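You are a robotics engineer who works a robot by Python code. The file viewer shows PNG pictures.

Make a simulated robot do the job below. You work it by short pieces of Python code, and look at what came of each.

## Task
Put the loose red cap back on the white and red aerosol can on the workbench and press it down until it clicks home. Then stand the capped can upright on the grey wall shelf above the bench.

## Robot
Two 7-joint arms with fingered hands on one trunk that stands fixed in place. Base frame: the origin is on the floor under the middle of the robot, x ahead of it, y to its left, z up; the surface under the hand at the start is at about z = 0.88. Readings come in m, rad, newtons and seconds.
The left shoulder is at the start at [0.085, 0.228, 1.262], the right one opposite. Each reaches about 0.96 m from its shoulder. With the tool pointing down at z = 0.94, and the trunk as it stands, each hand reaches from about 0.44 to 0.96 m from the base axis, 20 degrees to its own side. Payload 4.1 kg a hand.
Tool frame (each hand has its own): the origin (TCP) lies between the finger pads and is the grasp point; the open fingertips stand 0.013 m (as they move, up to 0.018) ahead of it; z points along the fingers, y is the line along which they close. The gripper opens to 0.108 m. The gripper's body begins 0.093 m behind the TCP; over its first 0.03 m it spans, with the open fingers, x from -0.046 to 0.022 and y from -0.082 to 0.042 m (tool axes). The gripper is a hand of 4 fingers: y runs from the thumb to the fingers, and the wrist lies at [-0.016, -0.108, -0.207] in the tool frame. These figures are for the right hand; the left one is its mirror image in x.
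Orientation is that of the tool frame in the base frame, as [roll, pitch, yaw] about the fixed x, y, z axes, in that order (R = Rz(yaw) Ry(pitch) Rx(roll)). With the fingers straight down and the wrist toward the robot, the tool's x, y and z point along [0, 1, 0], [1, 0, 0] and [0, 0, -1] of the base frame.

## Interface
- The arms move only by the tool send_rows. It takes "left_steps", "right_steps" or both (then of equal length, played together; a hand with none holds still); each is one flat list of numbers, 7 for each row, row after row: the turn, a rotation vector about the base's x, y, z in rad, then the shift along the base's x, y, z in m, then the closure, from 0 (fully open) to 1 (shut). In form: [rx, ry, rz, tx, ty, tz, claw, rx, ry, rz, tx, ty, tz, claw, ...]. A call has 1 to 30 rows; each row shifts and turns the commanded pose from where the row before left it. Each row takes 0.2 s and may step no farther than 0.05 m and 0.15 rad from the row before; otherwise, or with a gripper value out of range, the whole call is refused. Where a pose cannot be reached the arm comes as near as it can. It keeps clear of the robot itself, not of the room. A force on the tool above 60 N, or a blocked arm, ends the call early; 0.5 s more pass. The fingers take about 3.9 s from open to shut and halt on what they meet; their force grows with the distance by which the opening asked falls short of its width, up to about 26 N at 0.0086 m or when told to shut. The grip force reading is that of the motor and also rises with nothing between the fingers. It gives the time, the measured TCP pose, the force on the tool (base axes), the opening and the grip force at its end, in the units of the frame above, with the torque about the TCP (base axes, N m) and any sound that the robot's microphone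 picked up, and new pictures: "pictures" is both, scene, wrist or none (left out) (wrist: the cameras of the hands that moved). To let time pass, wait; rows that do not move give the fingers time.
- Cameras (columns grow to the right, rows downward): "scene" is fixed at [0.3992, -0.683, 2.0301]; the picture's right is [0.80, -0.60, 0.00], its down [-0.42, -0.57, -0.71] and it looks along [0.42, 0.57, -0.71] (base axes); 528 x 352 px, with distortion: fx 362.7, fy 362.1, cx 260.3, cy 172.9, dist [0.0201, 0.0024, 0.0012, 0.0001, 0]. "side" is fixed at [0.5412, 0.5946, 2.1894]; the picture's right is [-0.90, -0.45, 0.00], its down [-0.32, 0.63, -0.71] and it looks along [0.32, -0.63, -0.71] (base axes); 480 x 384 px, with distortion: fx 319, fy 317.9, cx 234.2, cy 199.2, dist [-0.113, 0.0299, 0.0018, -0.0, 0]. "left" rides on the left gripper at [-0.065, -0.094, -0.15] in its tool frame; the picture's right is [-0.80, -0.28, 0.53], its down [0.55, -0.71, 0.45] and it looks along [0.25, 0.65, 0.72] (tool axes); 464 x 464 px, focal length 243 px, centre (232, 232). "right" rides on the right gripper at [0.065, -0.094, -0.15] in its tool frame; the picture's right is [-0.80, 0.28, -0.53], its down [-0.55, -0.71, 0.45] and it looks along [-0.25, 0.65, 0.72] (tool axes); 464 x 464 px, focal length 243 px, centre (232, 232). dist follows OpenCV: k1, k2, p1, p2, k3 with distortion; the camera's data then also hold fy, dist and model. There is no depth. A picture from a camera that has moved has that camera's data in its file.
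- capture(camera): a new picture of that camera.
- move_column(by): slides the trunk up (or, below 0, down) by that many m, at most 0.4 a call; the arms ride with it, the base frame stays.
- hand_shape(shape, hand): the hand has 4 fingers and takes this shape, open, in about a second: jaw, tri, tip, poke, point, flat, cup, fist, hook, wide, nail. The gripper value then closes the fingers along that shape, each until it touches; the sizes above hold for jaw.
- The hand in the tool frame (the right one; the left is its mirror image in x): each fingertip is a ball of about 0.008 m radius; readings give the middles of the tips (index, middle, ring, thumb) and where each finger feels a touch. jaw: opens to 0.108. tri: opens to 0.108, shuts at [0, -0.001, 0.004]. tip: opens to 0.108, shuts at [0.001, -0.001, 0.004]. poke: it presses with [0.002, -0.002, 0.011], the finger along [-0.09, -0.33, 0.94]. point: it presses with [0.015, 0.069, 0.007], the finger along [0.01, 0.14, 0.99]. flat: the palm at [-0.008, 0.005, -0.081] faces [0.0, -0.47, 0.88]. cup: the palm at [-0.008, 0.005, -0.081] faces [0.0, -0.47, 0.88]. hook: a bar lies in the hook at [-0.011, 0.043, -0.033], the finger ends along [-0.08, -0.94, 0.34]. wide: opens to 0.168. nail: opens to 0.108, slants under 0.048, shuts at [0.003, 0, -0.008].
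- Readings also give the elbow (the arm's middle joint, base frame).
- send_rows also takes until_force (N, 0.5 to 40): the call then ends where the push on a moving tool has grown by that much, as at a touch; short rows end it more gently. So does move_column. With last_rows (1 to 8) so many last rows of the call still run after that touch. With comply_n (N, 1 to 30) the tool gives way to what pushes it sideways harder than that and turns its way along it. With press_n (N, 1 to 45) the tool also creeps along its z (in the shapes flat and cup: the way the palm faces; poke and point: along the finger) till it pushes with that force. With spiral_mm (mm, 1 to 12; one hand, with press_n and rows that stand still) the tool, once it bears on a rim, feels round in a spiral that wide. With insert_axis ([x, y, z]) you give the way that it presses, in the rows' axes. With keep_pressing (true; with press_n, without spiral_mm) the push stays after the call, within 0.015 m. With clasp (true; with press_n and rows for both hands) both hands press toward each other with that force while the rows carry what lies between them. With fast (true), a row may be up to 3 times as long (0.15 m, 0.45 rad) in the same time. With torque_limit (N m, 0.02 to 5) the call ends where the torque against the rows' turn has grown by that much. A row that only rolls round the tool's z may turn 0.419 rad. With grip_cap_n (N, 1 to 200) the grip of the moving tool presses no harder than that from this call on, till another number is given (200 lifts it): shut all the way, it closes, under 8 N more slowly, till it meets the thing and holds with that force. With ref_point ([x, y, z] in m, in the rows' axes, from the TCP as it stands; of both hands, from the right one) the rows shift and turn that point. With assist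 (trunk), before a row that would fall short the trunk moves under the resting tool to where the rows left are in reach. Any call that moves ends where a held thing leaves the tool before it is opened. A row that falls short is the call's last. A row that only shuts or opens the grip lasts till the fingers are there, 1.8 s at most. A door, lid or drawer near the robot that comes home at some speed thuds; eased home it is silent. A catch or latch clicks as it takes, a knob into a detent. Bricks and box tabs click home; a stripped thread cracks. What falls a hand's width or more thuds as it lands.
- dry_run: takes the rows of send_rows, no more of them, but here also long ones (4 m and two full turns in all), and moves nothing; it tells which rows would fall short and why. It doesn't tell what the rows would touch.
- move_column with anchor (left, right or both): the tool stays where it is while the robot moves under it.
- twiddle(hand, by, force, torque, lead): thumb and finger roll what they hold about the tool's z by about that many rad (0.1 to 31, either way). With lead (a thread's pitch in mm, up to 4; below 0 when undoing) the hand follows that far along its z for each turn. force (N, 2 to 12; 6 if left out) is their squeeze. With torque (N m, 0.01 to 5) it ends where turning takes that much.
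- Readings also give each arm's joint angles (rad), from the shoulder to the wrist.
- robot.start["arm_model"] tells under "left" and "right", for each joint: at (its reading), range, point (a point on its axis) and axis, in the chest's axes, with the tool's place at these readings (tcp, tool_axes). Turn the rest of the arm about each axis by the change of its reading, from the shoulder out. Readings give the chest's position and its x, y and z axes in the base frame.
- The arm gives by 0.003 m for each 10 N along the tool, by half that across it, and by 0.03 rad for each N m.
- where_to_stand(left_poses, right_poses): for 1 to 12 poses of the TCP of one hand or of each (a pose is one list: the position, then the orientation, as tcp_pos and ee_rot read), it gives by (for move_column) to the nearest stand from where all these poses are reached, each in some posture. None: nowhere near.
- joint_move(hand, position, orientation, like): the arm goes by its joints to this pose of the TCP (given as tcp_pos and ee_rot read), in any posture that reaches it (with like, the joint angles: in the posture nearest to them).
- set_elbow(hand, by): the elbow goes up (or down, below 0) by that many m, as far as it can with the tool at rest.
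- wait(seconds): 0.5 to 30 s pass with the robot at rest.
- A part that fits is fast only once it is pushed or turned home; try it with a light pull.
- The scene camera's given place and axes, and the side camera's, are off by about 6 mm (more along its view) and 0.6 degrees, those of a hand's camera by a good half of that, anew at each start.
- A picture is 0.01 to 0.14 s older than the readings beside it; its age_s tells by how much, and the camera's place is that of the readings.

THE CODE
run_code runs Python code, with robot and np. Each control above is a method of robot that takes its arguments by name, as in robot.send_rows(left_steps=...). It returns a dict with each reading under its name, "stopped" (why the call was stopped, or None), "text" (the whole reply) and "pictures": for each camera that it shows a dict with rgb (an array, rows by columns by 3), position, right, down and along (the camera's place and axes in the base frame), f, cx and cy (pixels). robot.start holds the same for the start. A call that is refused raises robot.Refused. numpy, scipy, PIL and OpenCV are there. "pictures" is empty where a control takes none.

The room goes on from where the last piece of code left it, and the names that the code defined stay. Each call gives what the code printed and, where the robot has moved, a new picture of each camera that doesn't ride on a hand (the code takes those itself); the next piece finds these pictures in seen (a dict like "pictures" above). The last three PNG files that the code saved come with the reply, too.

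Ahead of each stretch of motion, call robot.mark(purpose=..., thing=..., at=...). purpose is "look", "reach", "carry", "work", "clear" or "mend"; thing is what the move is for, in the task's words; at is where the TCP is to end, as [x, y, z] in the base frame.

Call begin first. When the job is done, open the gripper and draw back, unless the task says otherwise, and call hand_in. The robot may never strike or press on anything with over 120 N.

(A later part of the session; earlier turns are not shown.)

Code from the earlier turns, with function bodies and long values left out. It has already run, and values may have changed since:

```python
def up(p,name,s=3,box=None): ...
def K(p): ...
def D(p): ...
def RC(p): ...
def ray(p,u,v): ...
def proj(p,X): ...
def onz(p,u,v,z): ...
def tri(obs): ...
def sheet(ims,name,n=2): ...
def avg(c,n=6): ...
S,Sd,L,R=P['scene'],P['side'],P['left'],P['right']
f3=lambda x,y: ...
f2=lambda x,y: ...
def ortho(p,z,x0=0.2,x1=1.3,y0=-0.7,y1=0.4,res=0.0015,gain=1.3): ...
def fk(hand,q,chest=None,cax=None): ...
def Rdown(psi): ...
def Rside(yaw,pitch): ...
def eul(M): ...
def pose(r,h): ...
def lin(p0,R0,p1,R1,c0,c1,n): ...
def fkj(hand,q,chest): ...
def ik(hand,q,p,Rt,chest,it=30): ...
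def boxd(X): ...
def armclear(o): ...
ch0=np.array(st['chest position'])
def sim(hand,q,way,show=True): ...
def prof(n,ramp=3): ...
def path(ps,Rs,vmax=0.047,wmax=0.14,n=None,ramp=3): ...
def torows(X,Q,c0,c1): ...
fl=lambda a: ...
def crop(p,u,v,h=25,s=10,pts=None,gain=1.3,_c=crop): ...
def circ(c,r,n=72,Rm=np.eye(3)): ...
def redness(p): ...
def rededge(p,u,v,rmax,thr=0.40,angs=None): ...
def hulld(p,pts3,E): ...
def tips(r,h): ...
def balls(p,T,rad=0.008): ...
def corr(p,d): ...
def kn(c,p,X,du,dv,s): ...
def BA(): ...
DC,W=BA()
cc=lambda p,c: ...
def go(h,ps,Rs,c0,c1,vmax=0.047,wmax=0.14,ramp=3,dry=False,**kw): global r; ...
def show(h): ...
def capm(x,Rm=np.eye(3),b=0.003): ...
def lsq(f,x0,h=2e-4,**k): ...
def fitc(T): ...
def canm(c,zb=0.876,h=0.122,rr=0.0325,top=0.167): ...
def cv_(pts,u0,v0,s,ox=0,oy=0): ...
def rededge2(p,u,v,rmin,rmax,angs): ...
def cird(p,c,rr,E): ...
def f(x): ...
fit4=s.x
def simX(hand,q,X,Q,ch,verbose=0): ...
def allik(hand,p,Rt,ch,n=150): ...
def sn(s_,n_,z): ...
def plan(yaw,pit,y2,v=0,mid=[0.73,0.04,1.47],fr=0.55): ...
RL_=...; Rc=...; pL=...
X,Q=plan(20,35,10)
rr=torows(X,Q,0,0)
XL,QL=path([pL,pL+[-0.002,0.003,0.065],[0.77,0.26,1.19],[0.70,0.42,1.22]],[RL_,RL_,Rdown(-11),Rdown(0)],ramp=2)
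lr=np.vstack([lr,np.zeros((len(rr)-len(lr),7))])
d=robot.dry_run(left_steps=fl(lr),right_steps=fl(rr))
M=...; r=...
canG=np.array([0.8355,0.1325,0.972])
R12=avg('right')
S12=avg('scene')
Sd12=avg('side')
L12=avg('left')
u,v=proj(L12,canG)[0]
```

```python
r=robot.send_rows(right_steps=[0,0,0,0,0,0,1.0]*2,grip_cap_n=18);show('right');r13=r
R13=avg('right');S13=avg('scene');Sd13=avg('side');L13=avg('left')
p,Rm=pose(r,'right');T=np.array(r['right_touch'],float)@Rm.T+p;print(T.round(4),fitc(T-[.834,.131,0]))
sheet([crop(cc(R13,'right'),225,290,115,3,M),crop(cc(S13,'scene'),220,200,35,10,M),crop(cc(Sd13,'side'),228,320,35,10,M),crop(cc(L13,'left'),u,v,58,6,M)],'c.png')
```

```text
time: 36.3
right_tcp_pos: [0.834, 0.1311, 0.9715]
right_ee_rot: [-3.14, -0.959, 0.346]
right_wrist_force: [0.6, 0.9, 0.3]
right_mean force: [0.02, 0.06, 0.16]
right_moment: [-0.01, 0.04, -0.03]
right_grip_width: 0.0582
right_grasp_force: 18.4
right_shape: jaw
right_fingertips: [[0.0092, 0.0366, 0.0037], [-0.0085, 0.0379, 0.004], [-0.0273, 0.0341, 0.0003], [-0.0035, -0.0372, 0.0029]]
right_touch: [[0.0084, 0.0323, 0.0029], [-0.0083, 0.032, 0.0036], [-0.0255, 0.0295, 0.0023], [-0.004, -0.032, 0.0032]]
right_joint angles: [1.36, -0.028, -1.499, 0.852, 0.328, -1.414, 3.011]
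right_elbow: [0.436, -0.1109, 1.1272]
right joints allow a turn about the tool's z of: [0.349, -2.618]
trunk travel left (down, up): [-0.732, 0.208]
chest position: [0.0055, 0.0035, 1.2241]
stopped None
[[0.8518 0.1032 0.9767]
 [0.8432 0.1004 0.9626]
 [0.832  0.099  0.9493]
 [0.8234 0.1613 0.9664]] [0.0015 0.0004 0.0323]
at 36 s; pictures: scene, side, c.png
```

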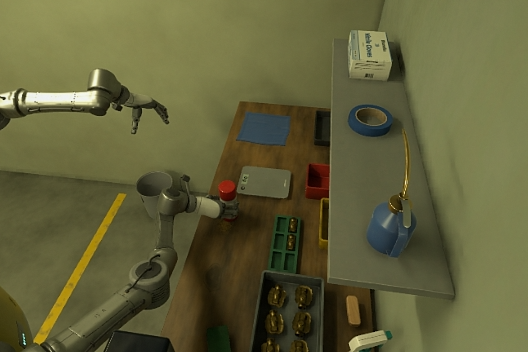

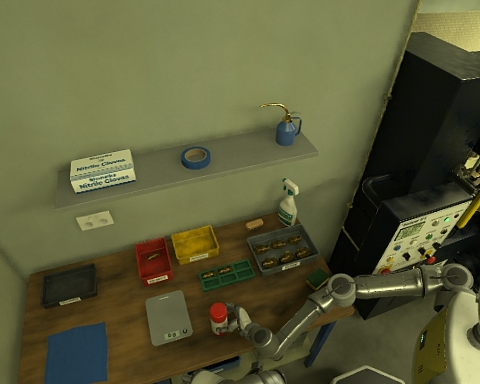

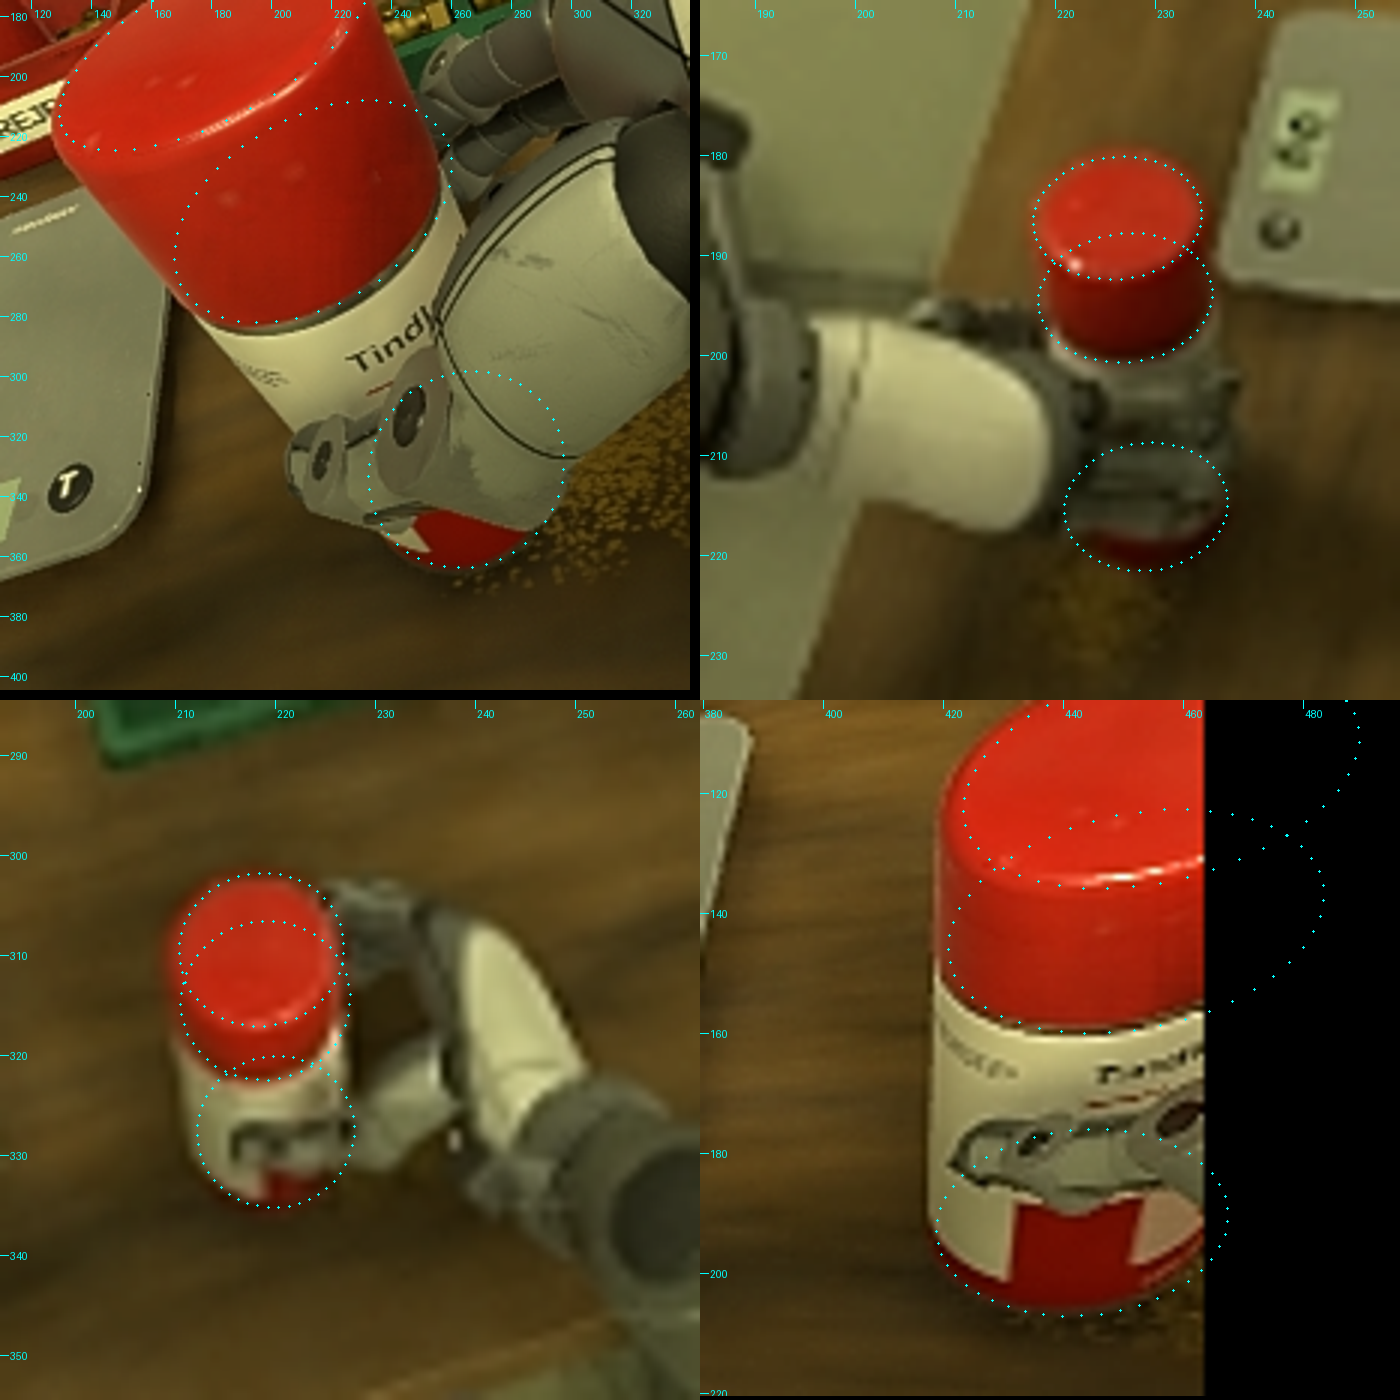

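```python
robot.mark(purpose='carry',thing='capped can',at=fl(canG+[0,0,0.2]))
r=robot.move_column(by=0.2);show('right');r14=r
R14=avg('right')
sheet([crop(R13,225,280,115,3),crop(R14,225,280,115,3)],'c.png')
R2=Rside(10,35);sh=sn(0.485,0.893,1.518);print(sh)
p,Rm=pose(r,'right');chN=np.array(r['chest position'])
wp=[sn(0.60,0.60,1.43),sn(0.545,0.72,1.54),sh+[0,0,0.028]];wR=[Rside(16,35),Rside(13,35),R2]
X,Q=path([p]+wp,[Rm]+wR,0.042);_=simX('right',r['right_joint angles'],X,Q,chN,2)
print(np.c_[(X[:,0]-X[:,1])/2**.5,X[:,2]-0.089].round(3).tolist())
go('right',wp,wR,1,1,vmax=0.042,dry=True)
```

```text
time: 39.2
right_tcp_pos: [0.835, 0.1328, 1.1709]
right_ee_rot: [-3.14, -0.959, 0.346]
right_wrist_force: [-0.5, 1.6, -3.7]
right_moment: [0.01, -0.01, -0.01]
right_grip_width: 0.0573
right_grasp_force: 17.8
right_shape: jaw
right_fingertips: [[0.0092, 0.0366, 0.0037], [-0.0085, 0.0379, 0.004], [-0.0273, 0.0341, 0.0003], [-0.0035, -0.0372, 0.0029]]
right_touch: [[0.0079, 0.0315, 0.0031], [-0.0084, 0.0332, 0.0052], [-0.0256, 0.0294, 0.002], [-0.0039, -0.0333, 0.003]]
right_joint angles: [1.347, -0.03, -1.484, 0.852, 0.307, -1.415, 3.004]
right_elbow: [0.436, -0.1105, 1.3266]
trunk travel left (down, up): [-0.932, 0.008]
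chest position: [0.0074, 0.0036, 1.4261]
stopped None
[ 0.97439314 -0.28849957  1.518     ]
2 [ 1.37  0.01 -1.45  0.92  0.32 -1.46  2.98] elb [ 0.45 -0.12  1.34] wr [0.63 0.17 1.31] tcp [0.84 0.12 1.2 ] clr 0.141 err 0.000
4 [ 1.43  0.13 -1.37  1.1   0.35 -1.58  2.91] elb [ 0.46 -0.15  1.37] wr [0.63 0.14 1.38] tcp [0.84 0.1  1.27] clr 0.125 err 0.000
6 [ 1.48  0.24 -1.3   1.22  0.4  -1.65  2.85] elb [ 0.48 -0.19  1.41] wr [0.64 0.11 1.44] tcp [0.84 0.06 1.34] clr 0.116 err 0.000
8 [ 1.53  0.34 -1.23  1.29  0.44 -1.7   2.78] elb [ 0.48 -0.22  1.44] wr [0.64 0.08 1.51] tcp [0.85 0.02 1.4 ] clr 0.114 err 0.000
10 [ 1.58  0.43 -1.18  1.31  0.49 -1.71  2.7 ] elb [ 0.48 -0.24  1.47] wr [0.65 0.04 1.56] tcp [ 0.85 -0.02  1.46] clr 0.120 err 0.000
12 [ 1.64  0.5  -1.14  1.24  0.55 -1.66  2.59] elb [ 0.47 -0.26  1.5 ] wr [ 0.67 -0.01  1.62] tcp [ 0.87 -0.08  1.52] clr 0.133 err 0.000
14 [ 1.66  0.56 -1.14  1.15  0.57 -1.58  2.5 ] elb [ 0.47 -0.28  1.52] wr [ 0.7  -0.07  1.65] tcp [ 0.9  -0.14  1.54] clr 0.137 err 0.000
16 [ 1.66  0.61 -1.15  1.02  0.59 -1.45  2.42] elb [ 0.47 -0.3   1.52] wr [ 0.73 -0.13  1.65] tcp [ 0.93 -0.2   1.54] clr 0.136 err 0.000
18 [ 1.67  0.59 -1.17  0.79  0.62 -1.29  2.31] elb [ 0.47 -0.29  1.52] wr [ 0.77 -0.19  1.65] tcp [ 0.96 -0.26  1.55] clr 0.139 err 0.000
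20 [ 1.69  0.56 -1.19  0.64  0.66 -1.2   2.25] elb [ 0.47 -0.28  1.53] wr [ 0.78 -0.21  1.65] tcp [ 0.97 -0.29  1.55] clr 0.143 err 0.000
[[0.497, 1.082], [0.498, 1.091], [0.503, 1.113], [0.512, 1.146], [0.524, 1.182], [0.536, 1.217], [0.551, 1.25], [0.566, 1.281], [0.582, 1.311], [0.599, 1.339], [0.619, 1.369], [0.644, 1.4], [0.671, 1.428], [0.701, 1.446], [0.731, 1.452], [0.764, 1.454], [0.798, 1.455], [0.835, 1.456], [0.867, 1.457], [0.886, 1.457], [0.893, 1.457]]
20 every row is in reach
right fingertips at the last pose, as now bent (base frame): [[0.988, -0.324, 1.551], [0.978, -0.327, 1.536], [0.964, -0.325, 1.524], [0.967, -0.252, 1.541]]
at 39 s; pictures: scene, side, c.png
```

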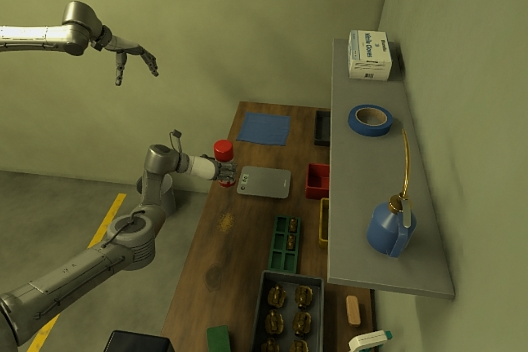

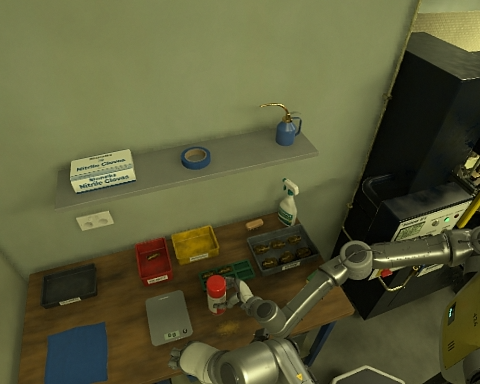

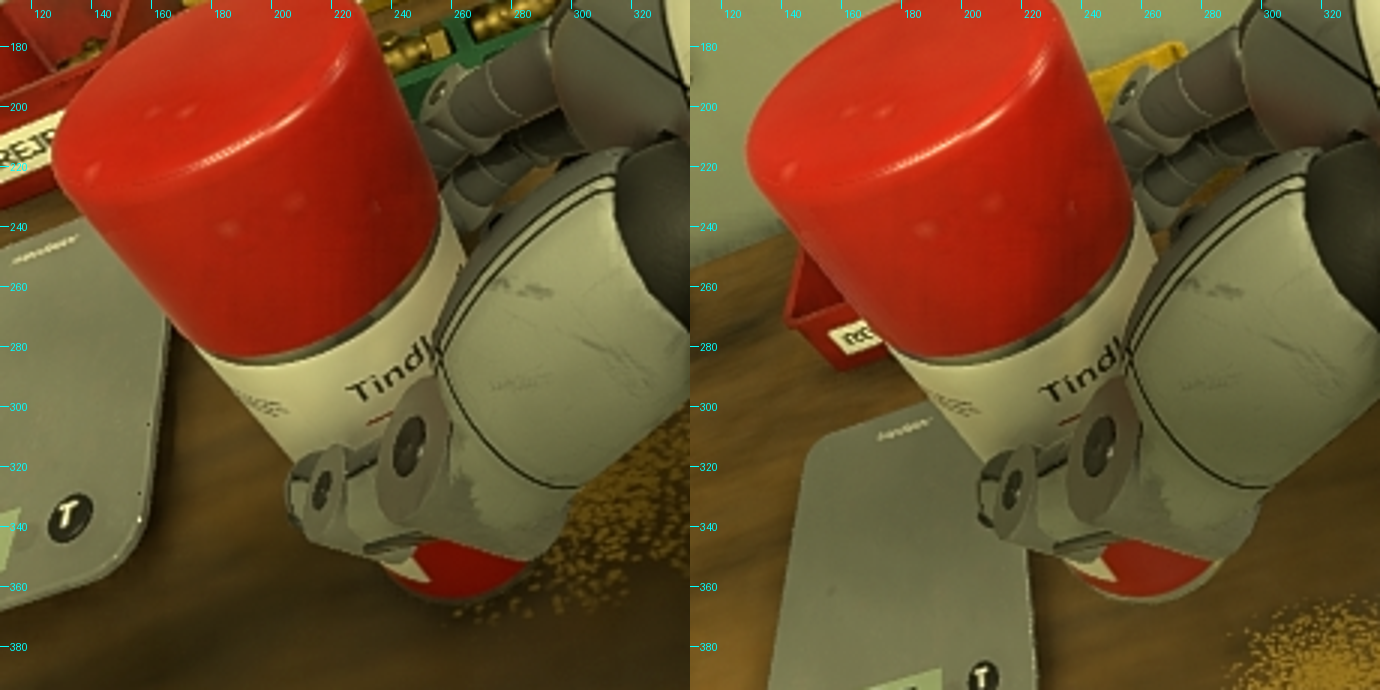

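```python
wp=[sn(0.60,0.60,1.435),sn(0.545,0.72,1.548),sh+[0,0,0.036]]
X,Q=path([p]+wp,[Rm]+wR,0.042);rows=torows(X,Q,1,1)
d=robot.dry_run(right_steps=fl(rows));print(d['text'])
if 'every row is in reach' in d['text']:
    robot.mark(purpose='carry',thing='capped can',at=fl(wp[-1]))
    r=robot.send_rows(right_steps=fl(rows));show('right');r15=r
    R15=avg('right');S15=avg('scene');Sd15=avg('side')
    p,Rm=pose(r,'right')
    M=np.vstack([circ([p[0],p[1],1.43],0.0327,48),circ(p-[0,0,0.089],0.0327,48),np.linspace(W['shR'],W['shL'],120)])
    u,v=proj(S15,p)[0];u2,v2=proj(Sd15,p)[0]
    sheet([crop(cc(R15,'right'),232,232,175,2,M),crop(cc(S15,'scene'),u,v,87,4,M),crop(cc(Sd15,'side'),u2,v2,58,6,M),crop(R15,225,280,115,3)],'c.png')
```

```text
every row is in reach
right fingertips at the last pose, as now bent (base frame): [[0.988, -0.324, 1.56], [0.978, -0.327, 1.545], [0.964, -0.325, 1.532], [0.967, -0.252, 1.55]]
time: 43.8
right_tcp_pos: [0.977, -0.2893, 1.5543]
right_ee_rot: [-3.134, -0.964, 0.165]
right_wrist_force: [-0.1, -0.5, -3.5]
right_moment: [0.01, -0.04, -0.01]
right_grip_width: 0.0573
right_grasp_force: 17.9
right_shape: jaw
right_fingertips: [[0.0092, 0.0366, 0.0037], [-0.0097, 0.0379, 0.0044], [-0.0273, 0.0341, 0.0003], [-0.0035, -0.0372, 0.0029]]
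right_touch: [[0.008, 0.0329, 0.0027], [-0.0102, 0.0317, 0.0035], [-0.0255, 0.029, 0.0015], [-0.0037, -0.0325, 0.0028]]
right_joint angles: [1.698, 0.539, -1.105, 0.604, 0.597, -1.211, 2.218]
right_elbow: [0.464, -0.2745, 1.529]
right joints allow a turn about the tool's z of: [0.0, -2.094]
trunk travel left (down, up): [-0.932, 0.008]
chest position: [0.0078, 0.0011, 1.426]
stopped None
at 44 s; pictures: scene, side, c.png
```

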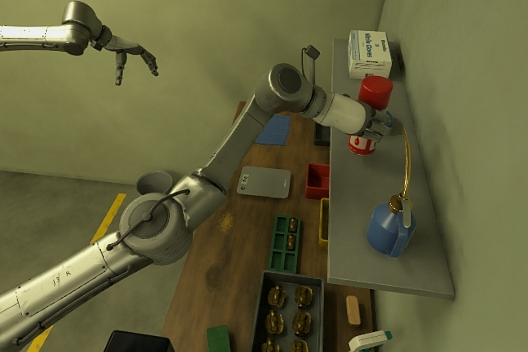

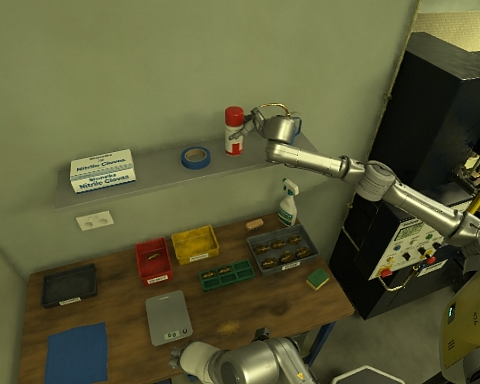

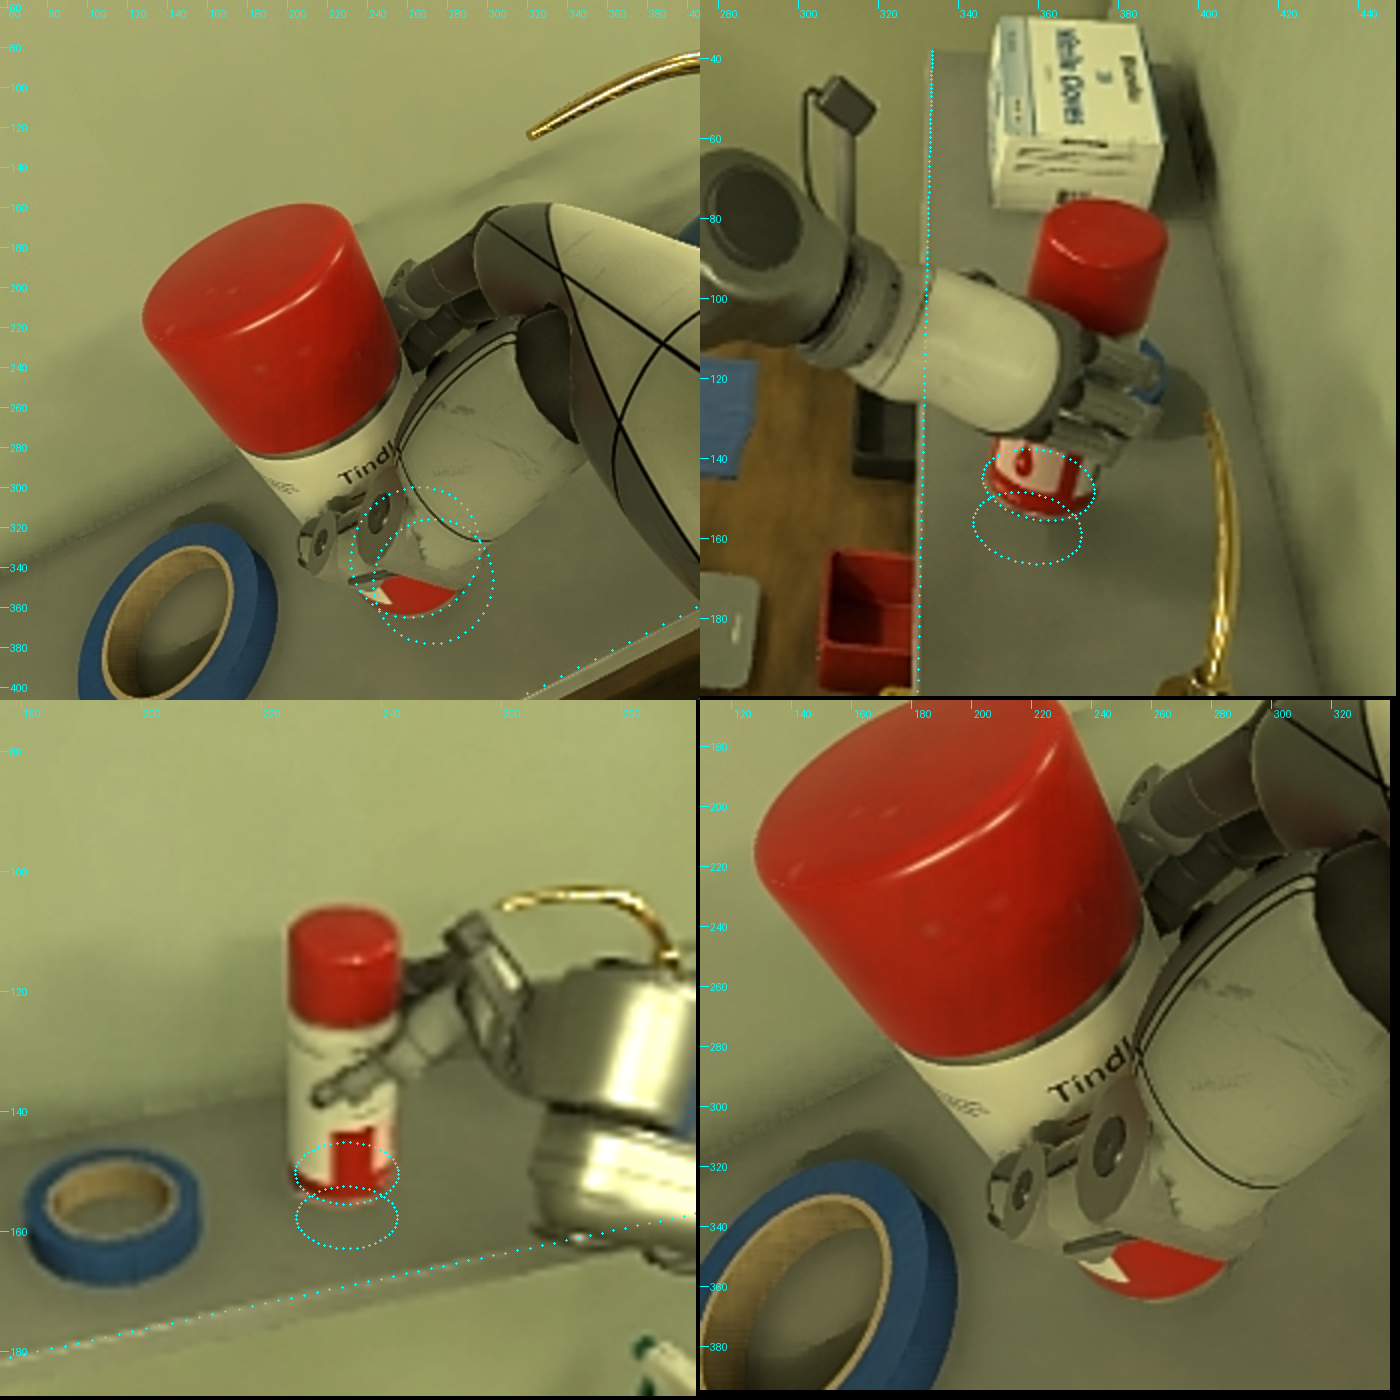

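```python
robot.mark(purpose='carry',thing='capped can',at=[0.976,-0.289,1.519])
r=robot.send_rows(right_steps=[0,0,0,0,0,-0.005,1.0]*5+[0,0,0,0,0,-0.0025,1.0]*11,until_force=3.5);show('right');r16=r
R16=avg('right');S16=avg('scene');Sd16=avg('side')
sheet([crop(cc(R16,'right'),232,232,175,2,M),crop(cc(S16,'scene'),u,v,87,4,M),crop(cc(Sd16,'side'),u2,v2,58,6,M),crop(R16,225,280,115,3)],'c.png')
```

```text
time: 46.5
right_tcp_pos: [0.9748, -0.289, 1.5221]
right_ee_rot: [-3.135, -0.961, 0.167]
right_wrist_force: [-1.3, 1.2, -1.8]
right_moment: [-0.01, 0.05, -0.03]
right_grip_width: 0.0574
right_grasp_force: 18.5
right_shape: jaw
right_fingertips: [[0.0085, 0.0371, 0.0043], [-0.0091, 0.0385, 0.0035], [-0.0273, 0.0341, 0.0003], [-0.0035, -0.0372, 0.0029]]
right_touch: [[0.0079, 0.0322, 0.0032], [-0.0092, 0.0321, 0.0044], [-0.0259, 0.0291, 0.0019], [-0.0039, -0.0324, 0.0029]]
right_joint angles: [1.623, 0.576, -1.08, 0.724, 0.543, -1.239, 2.279]
right_elbow: [0.4672, -0.2945, 1.5051]
right joints allow a turn about the tool's z of: [0.175, -2.094]
trunk travel left (down, up): [-0.934, 0.006]
chest position: [0.0077, 0.0016, 1.426]
stopped in row 11 (right hand): the force on the tool changed by as much as was asked; the commanded pose now lies on the row's line, as far along as the tool got
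stopped stopped in row 11 (right hand): the force on the tool changed by as much as was asked; the commanded pose now lies on the row's line, as far along as the tool got
at 46 s; pictures: scene, side, c.png
```

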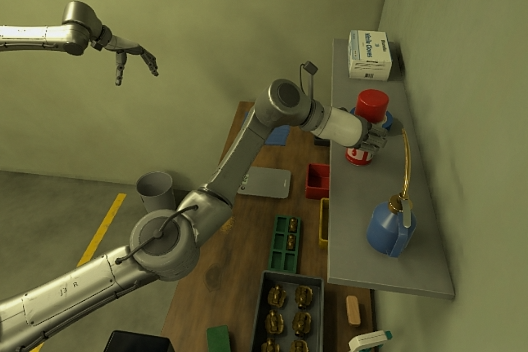

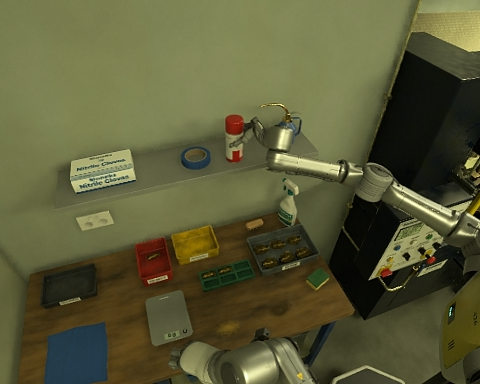

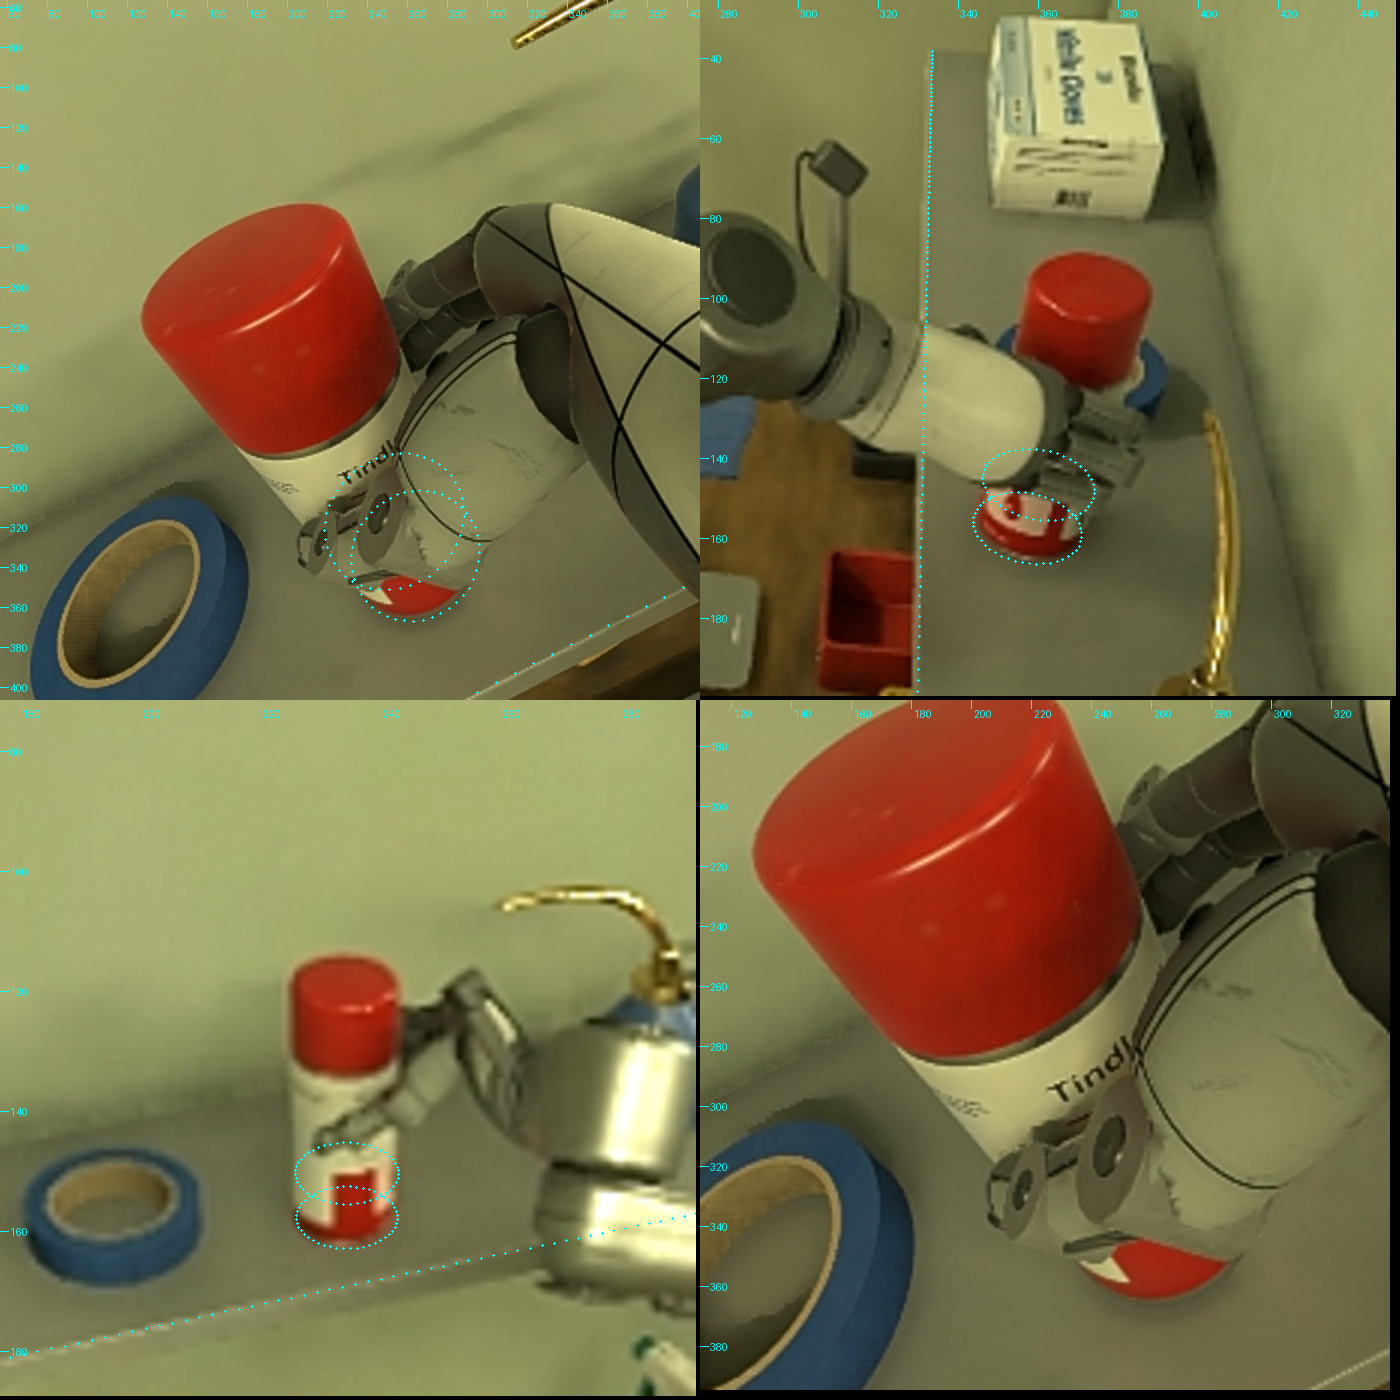

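```python
robot.mark(purpose='clear',thing='capped can',at=[0.975,-0.289,1.522])
r=robot.send_rows(right_steps=[0,0,0,0,0,0,0.0]);show('right')
F=onz(cc(Sd,'side'),365,319,0);print('cabinet foot',F,(F[0]+F[1])/2**.5,(F[0]-F[1])/2**.5)
for z in [1.5,1.6,1.7,1.8]:
    F=onz(cc(Sd,'side'),474,83,z);print(z,(F[0]+F[1])/2**.5,(F[0]-F[1])/2**.5)
p,Rm=pose(r,'right');a=np.array([np.cos(np.radians(10)),np.sin(np.radians(10)),0])
wp=[p-0.035*a+[0,0,0.008],p-0.075*a+[0,0,0.02],[0.85,-0.21,1.56]];wR=[Rm,Rside(8,35),Rside(2,35)]
X,Q=path([p]+wp,[Rm]+wR,0.03);o=simX('right',r['right_joint angles'],X,Q,chN,1)
T=np.array(r['right_fingertips'])
print([np.linalg.norm((T@Q[i].as_matrix().T+X[i])[:,:2]-[0.9765,-0.289],axis=1).min().round(3) for i in range(len(X))])
crop(avg('right'),232,232,175,2).save('c.png')
```

```text
time: 49.4
right_tcp_pos: [0.973, -0.2891, 1.522]
right_ee_rot: [-3.134, -0.965, 0.165]
right_wrist_force: [-0.7, 0.6, -0.8]
right_mean force: [0.13, 0.23, -0.38]
right_moment: [0.0, -0.03, -0.07]
right_grip_width: 0.1047
right_grasp_force: 0.1
right_shape: jaw
right_fingertips: [[0.0091, 0.0603, 0.0042], [-0.0098, 0.0623, 0.0059], [-0.0273, 0.0618, 0.0001], [-0.0069, -0.0612, 0.0022]]
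right_joint angles: [1.614, 0.586, -1.075, 0.754, 0.534, -1.251, 2.29]
right_elbow: [0.4652, -0.3044, 1.5046]
right joints allow a turn about the tool's z of: [0.175, -2.269]
trunk travel left (down, up): [-0.934, 0.006]
chest position: [0.0068, 0.0023, 1.4269]
stopped None
cabinet foot [ 0.11920141 -0.68938744  0.        ] -0.40318240698529545 0.5717586562385127
1.5 -0.9466042394988117 1.0524042132234401
1.6 -0.6917061944909094 0.8938671123418973
1.7 -0.436808149483008 0.7353300114603548
1.8 -0.18191010447510597 0.576792910578812
1 [ 1.6   0.6  -1.07  0.78  0.53 -1.26  2.29] elb [ 0.47 -0.3   1.5 ] wr [ 0.77 -0.21  1.63] tcp [ 0.97 -0.29  1.52] clr 0.124 err 0.000
2 [ 1.58  0.65 -1.05  0.9   0.52 -1.33  2.31] elb [ 0.46 -0.33  1.5 ] wr [ 0.76 -0.22  1.63] tcp [ 0.95 -0.29  1.53] clr 0.120 err 0.000
3 [ 1.55  0.72 -1.02  1.05  0.51 -1.41  2.34] elb [ 0.46 -0.35  1.49] wr [ 0.74 -0.22  1.64] tcp [ 0.93 -0.3   1.53] clr 0.116 err 0.000
4 [ 1.52  0.77 -0.99  1.19  0.51 -1.51  2.36] elb [ 0.45 -0.37  1.49] wr [ 0.71 -0.22  1.65] tcp [ 0.91 -0.3   1.54] clr 0.115 err 0.000
5 [ 1.52  0.79 -0.98  1.26  0.5  -1.58  2.39] elb [ 0.45 -0.38  1.49] wr [ 0.7  -0.21  1.65] tcp [ 0.89 -0.3   1.55] clr 0.115 err 0.000
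6 [ 1.52  0.79 -0.98  1.32  0.5  -1.66  2.42] elb [ 0.45 -0.38  1.5 ] wr [ 0.68 -0.2   1.66] tcp [ 0.87 -0.29  1.55] clr 0.116 err 0.000
7 [ 1.54  0.76 -0.98  1.35  0.49 -1.74  2.46] elb [ 0.45 -0.37  1.5 ] wr [ 0.67 -0.17  1.66] tcp [ 0.86 -0.26  1.56] clr 0.118 err 0.000
8 [ 1.57  0.71 -0.99  1.35  0.48 -1.8   2.5 ] elb [ 0.46 -0.35  1.5 ] wr [ 0.67 -0.14  1.66] tcp [ 0.85 -0.24  1.56] clr 0.121 err 0.000
9 [ 1.58  0.68 -1.    1.34  0.48 -1.83  2.52] elb [ 0.46 -0.33  1.5 ] wr [ 0.67 -0.12  1.67] tcp [ 0.85 -0.22  1.56] clr 0.124 err 0.000
10 [ 1.59  0.66 -1.    1.33  0.48 -1.84  2.52] elb [ 0.46 -0.33  1.51] wr [ 0.67 -0.11  1.67] tcp [ 0.85 -0.21  1.56] clr 0.125 err 0.000
[np.float64(0.06), np.float64(0.06), np.float64(0.062), np.float64(0.071), np.float64(0.089), np.float64(0.1), np.float64(0.105), np.float64(0.108), np.float64(0.112), np.float64(0.116), np.float64(0.117)]
at 49 s; pictures: scene, side, c.png
```

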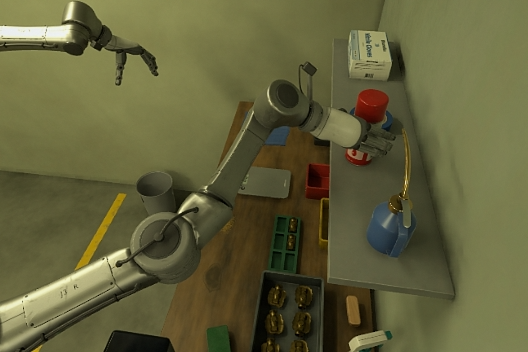

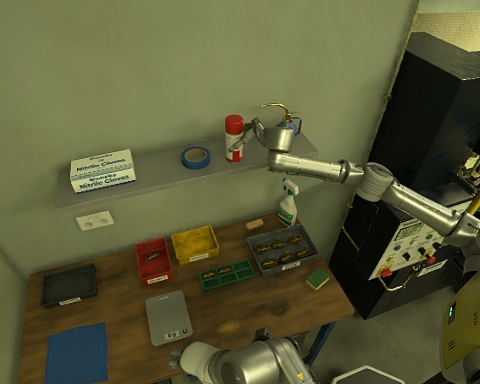

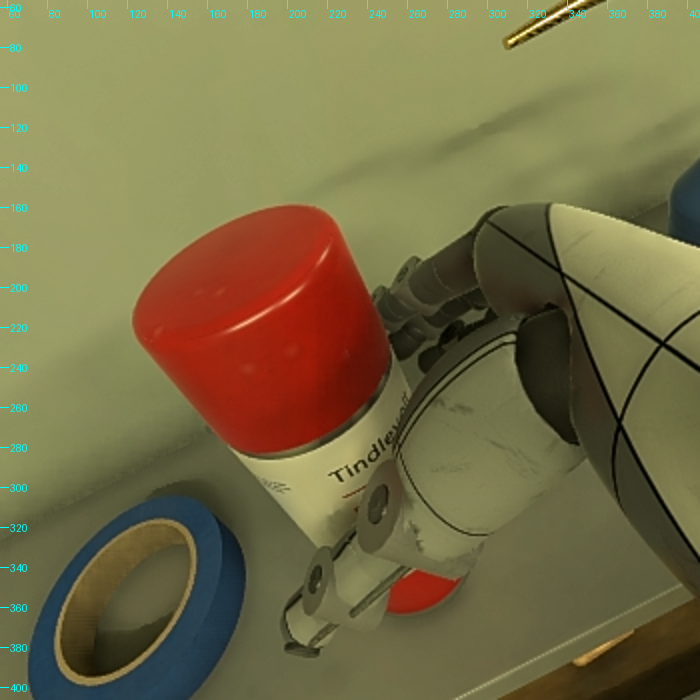

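```python
wp=[p-0.035*a+[0,0,0.006],p-0.075*a+[0,0.005,0.016],[0.81,-0.17,1.56]];wR=[Rm,Rside(8,35),Rside(0,35)]
X,Q=path([p]+wp,[Rm]+wR,0.03);o=simX('right',r['right_joint angles'],X,Q,chN);print(min(k[3] for k in o),max(k[2] for k in o))
rows=torows(X,Q,0,0);d=robot.dry_run(right_steps=fl(rows));print(d['text'][:80])
if 'every row is in reach' in d['text'] and min(k[3] for k in o)>0.1:
    robot.mark(purpose='clear',thing='capped can',at=fl(wp[-1]))
    r=robot.send_rows(right_steps=fl(rows));show('right')
    Rf=avg('right');Sf=avg('scene');Sdf=avg('side')
    sheet([crop(Rf,232,232,232,2),crop(Sf,u,v,77,6),crop(Sdf,u2,v2,58,8)],'c.png')
```

```text
0.11292062254911242 4.9475361982575536e-05
every row is in reach
right fingertips at the last pose, as now bent (base frame
time: 53.2
right_tcp_pos: [0.8107, -0.1695, 1.5582]
right_ee_rot: [3.134, -0.964, 0.009]
right_wrist_force: [0.4, -0.5, 0.5]
right_moment: [0.03, -0.01, 0.01]
right_grip_width: 0.1047
right_grasp_force: 0.1
right_shape: jaw
right_fingertips: [[0.0091, 0.0603, 0.0042], [-0.0098, 0.0623, 0.0059], [-0.0273, 0.0618, 0.0001], [-0.0069, -0.0612, 0.0022]]
right_joint angles: [1.611, 0.632, -1.009, 1.463, 0.492, -2.018, 2.621]
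right_elbow: [0.4617, -0.3168, 1.5068]
right joints allow a turn about the tool's z of: [0.349, -6.283]
trunk travel left (down, up): [-0.934, 0.006]
chest position: [0.0072, 0.0011, 1.4246]
stopped None
at 53 s; pictures: scene, side, c.png
```

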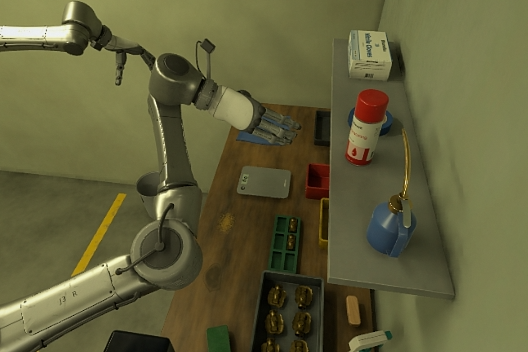

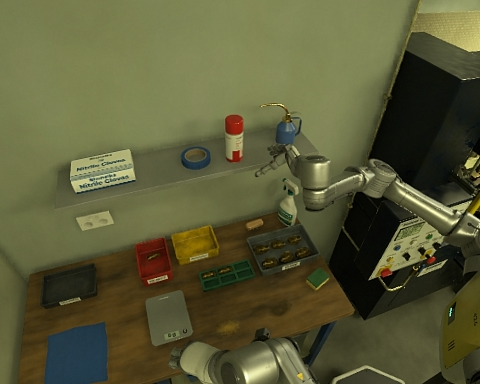

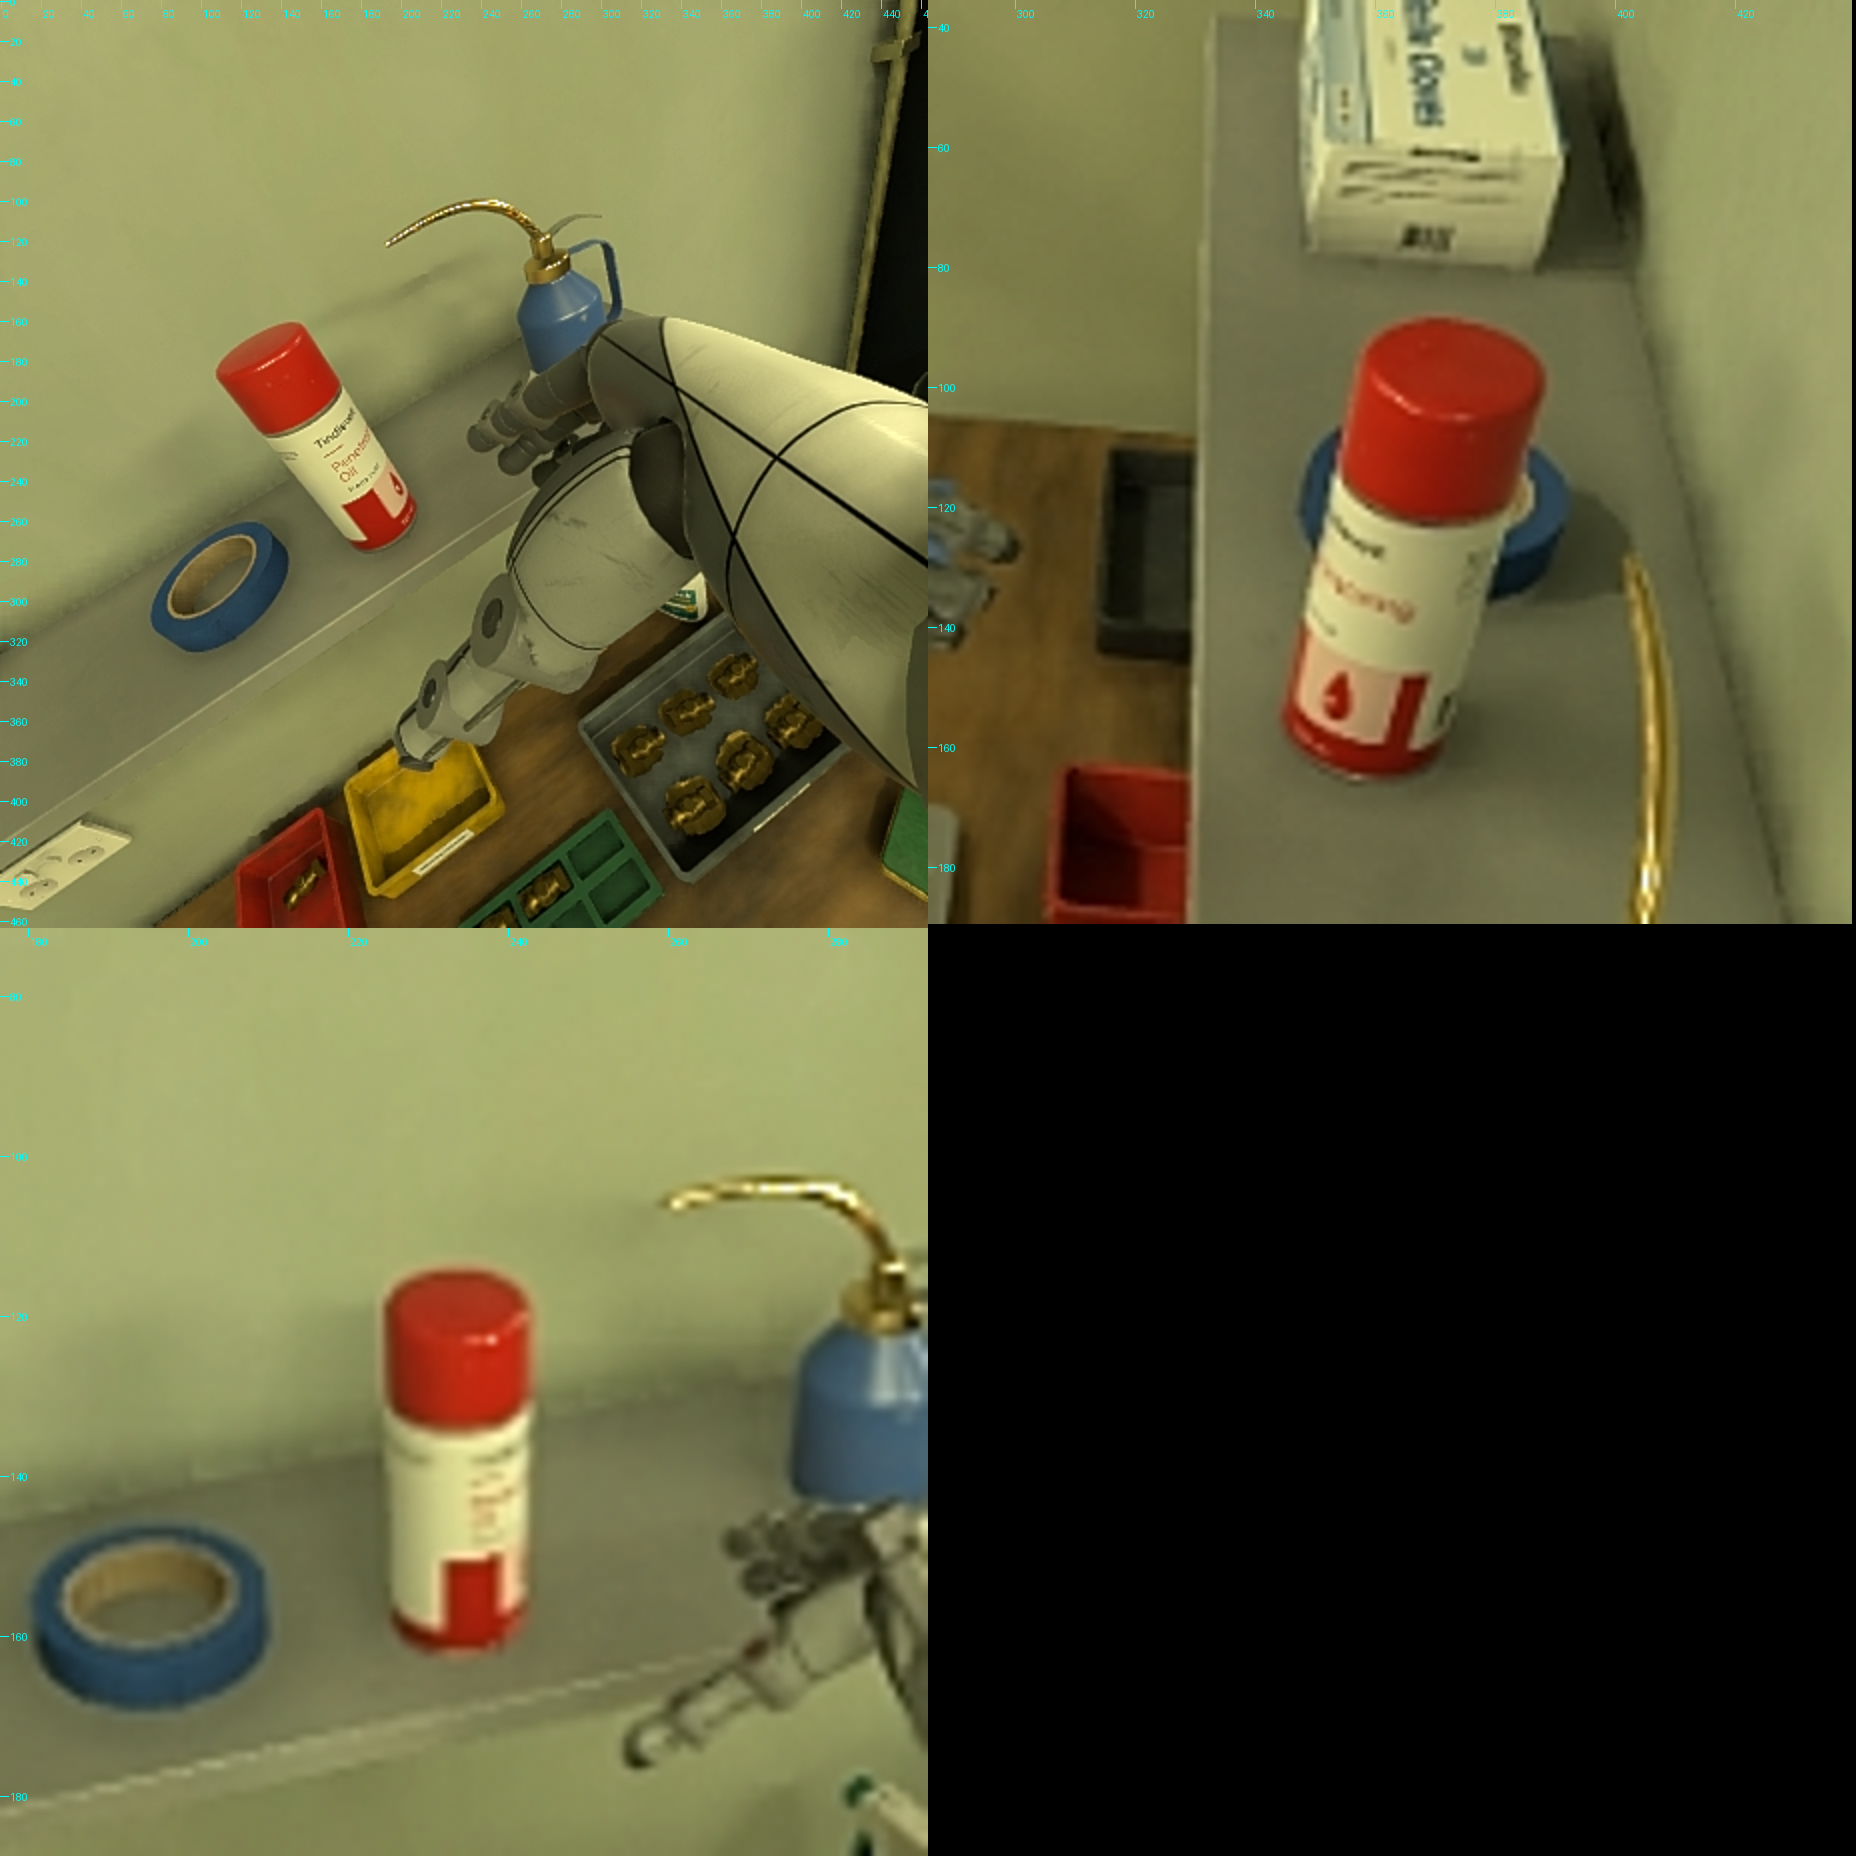

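Request:
hand_in()

```text
Handed in.
```

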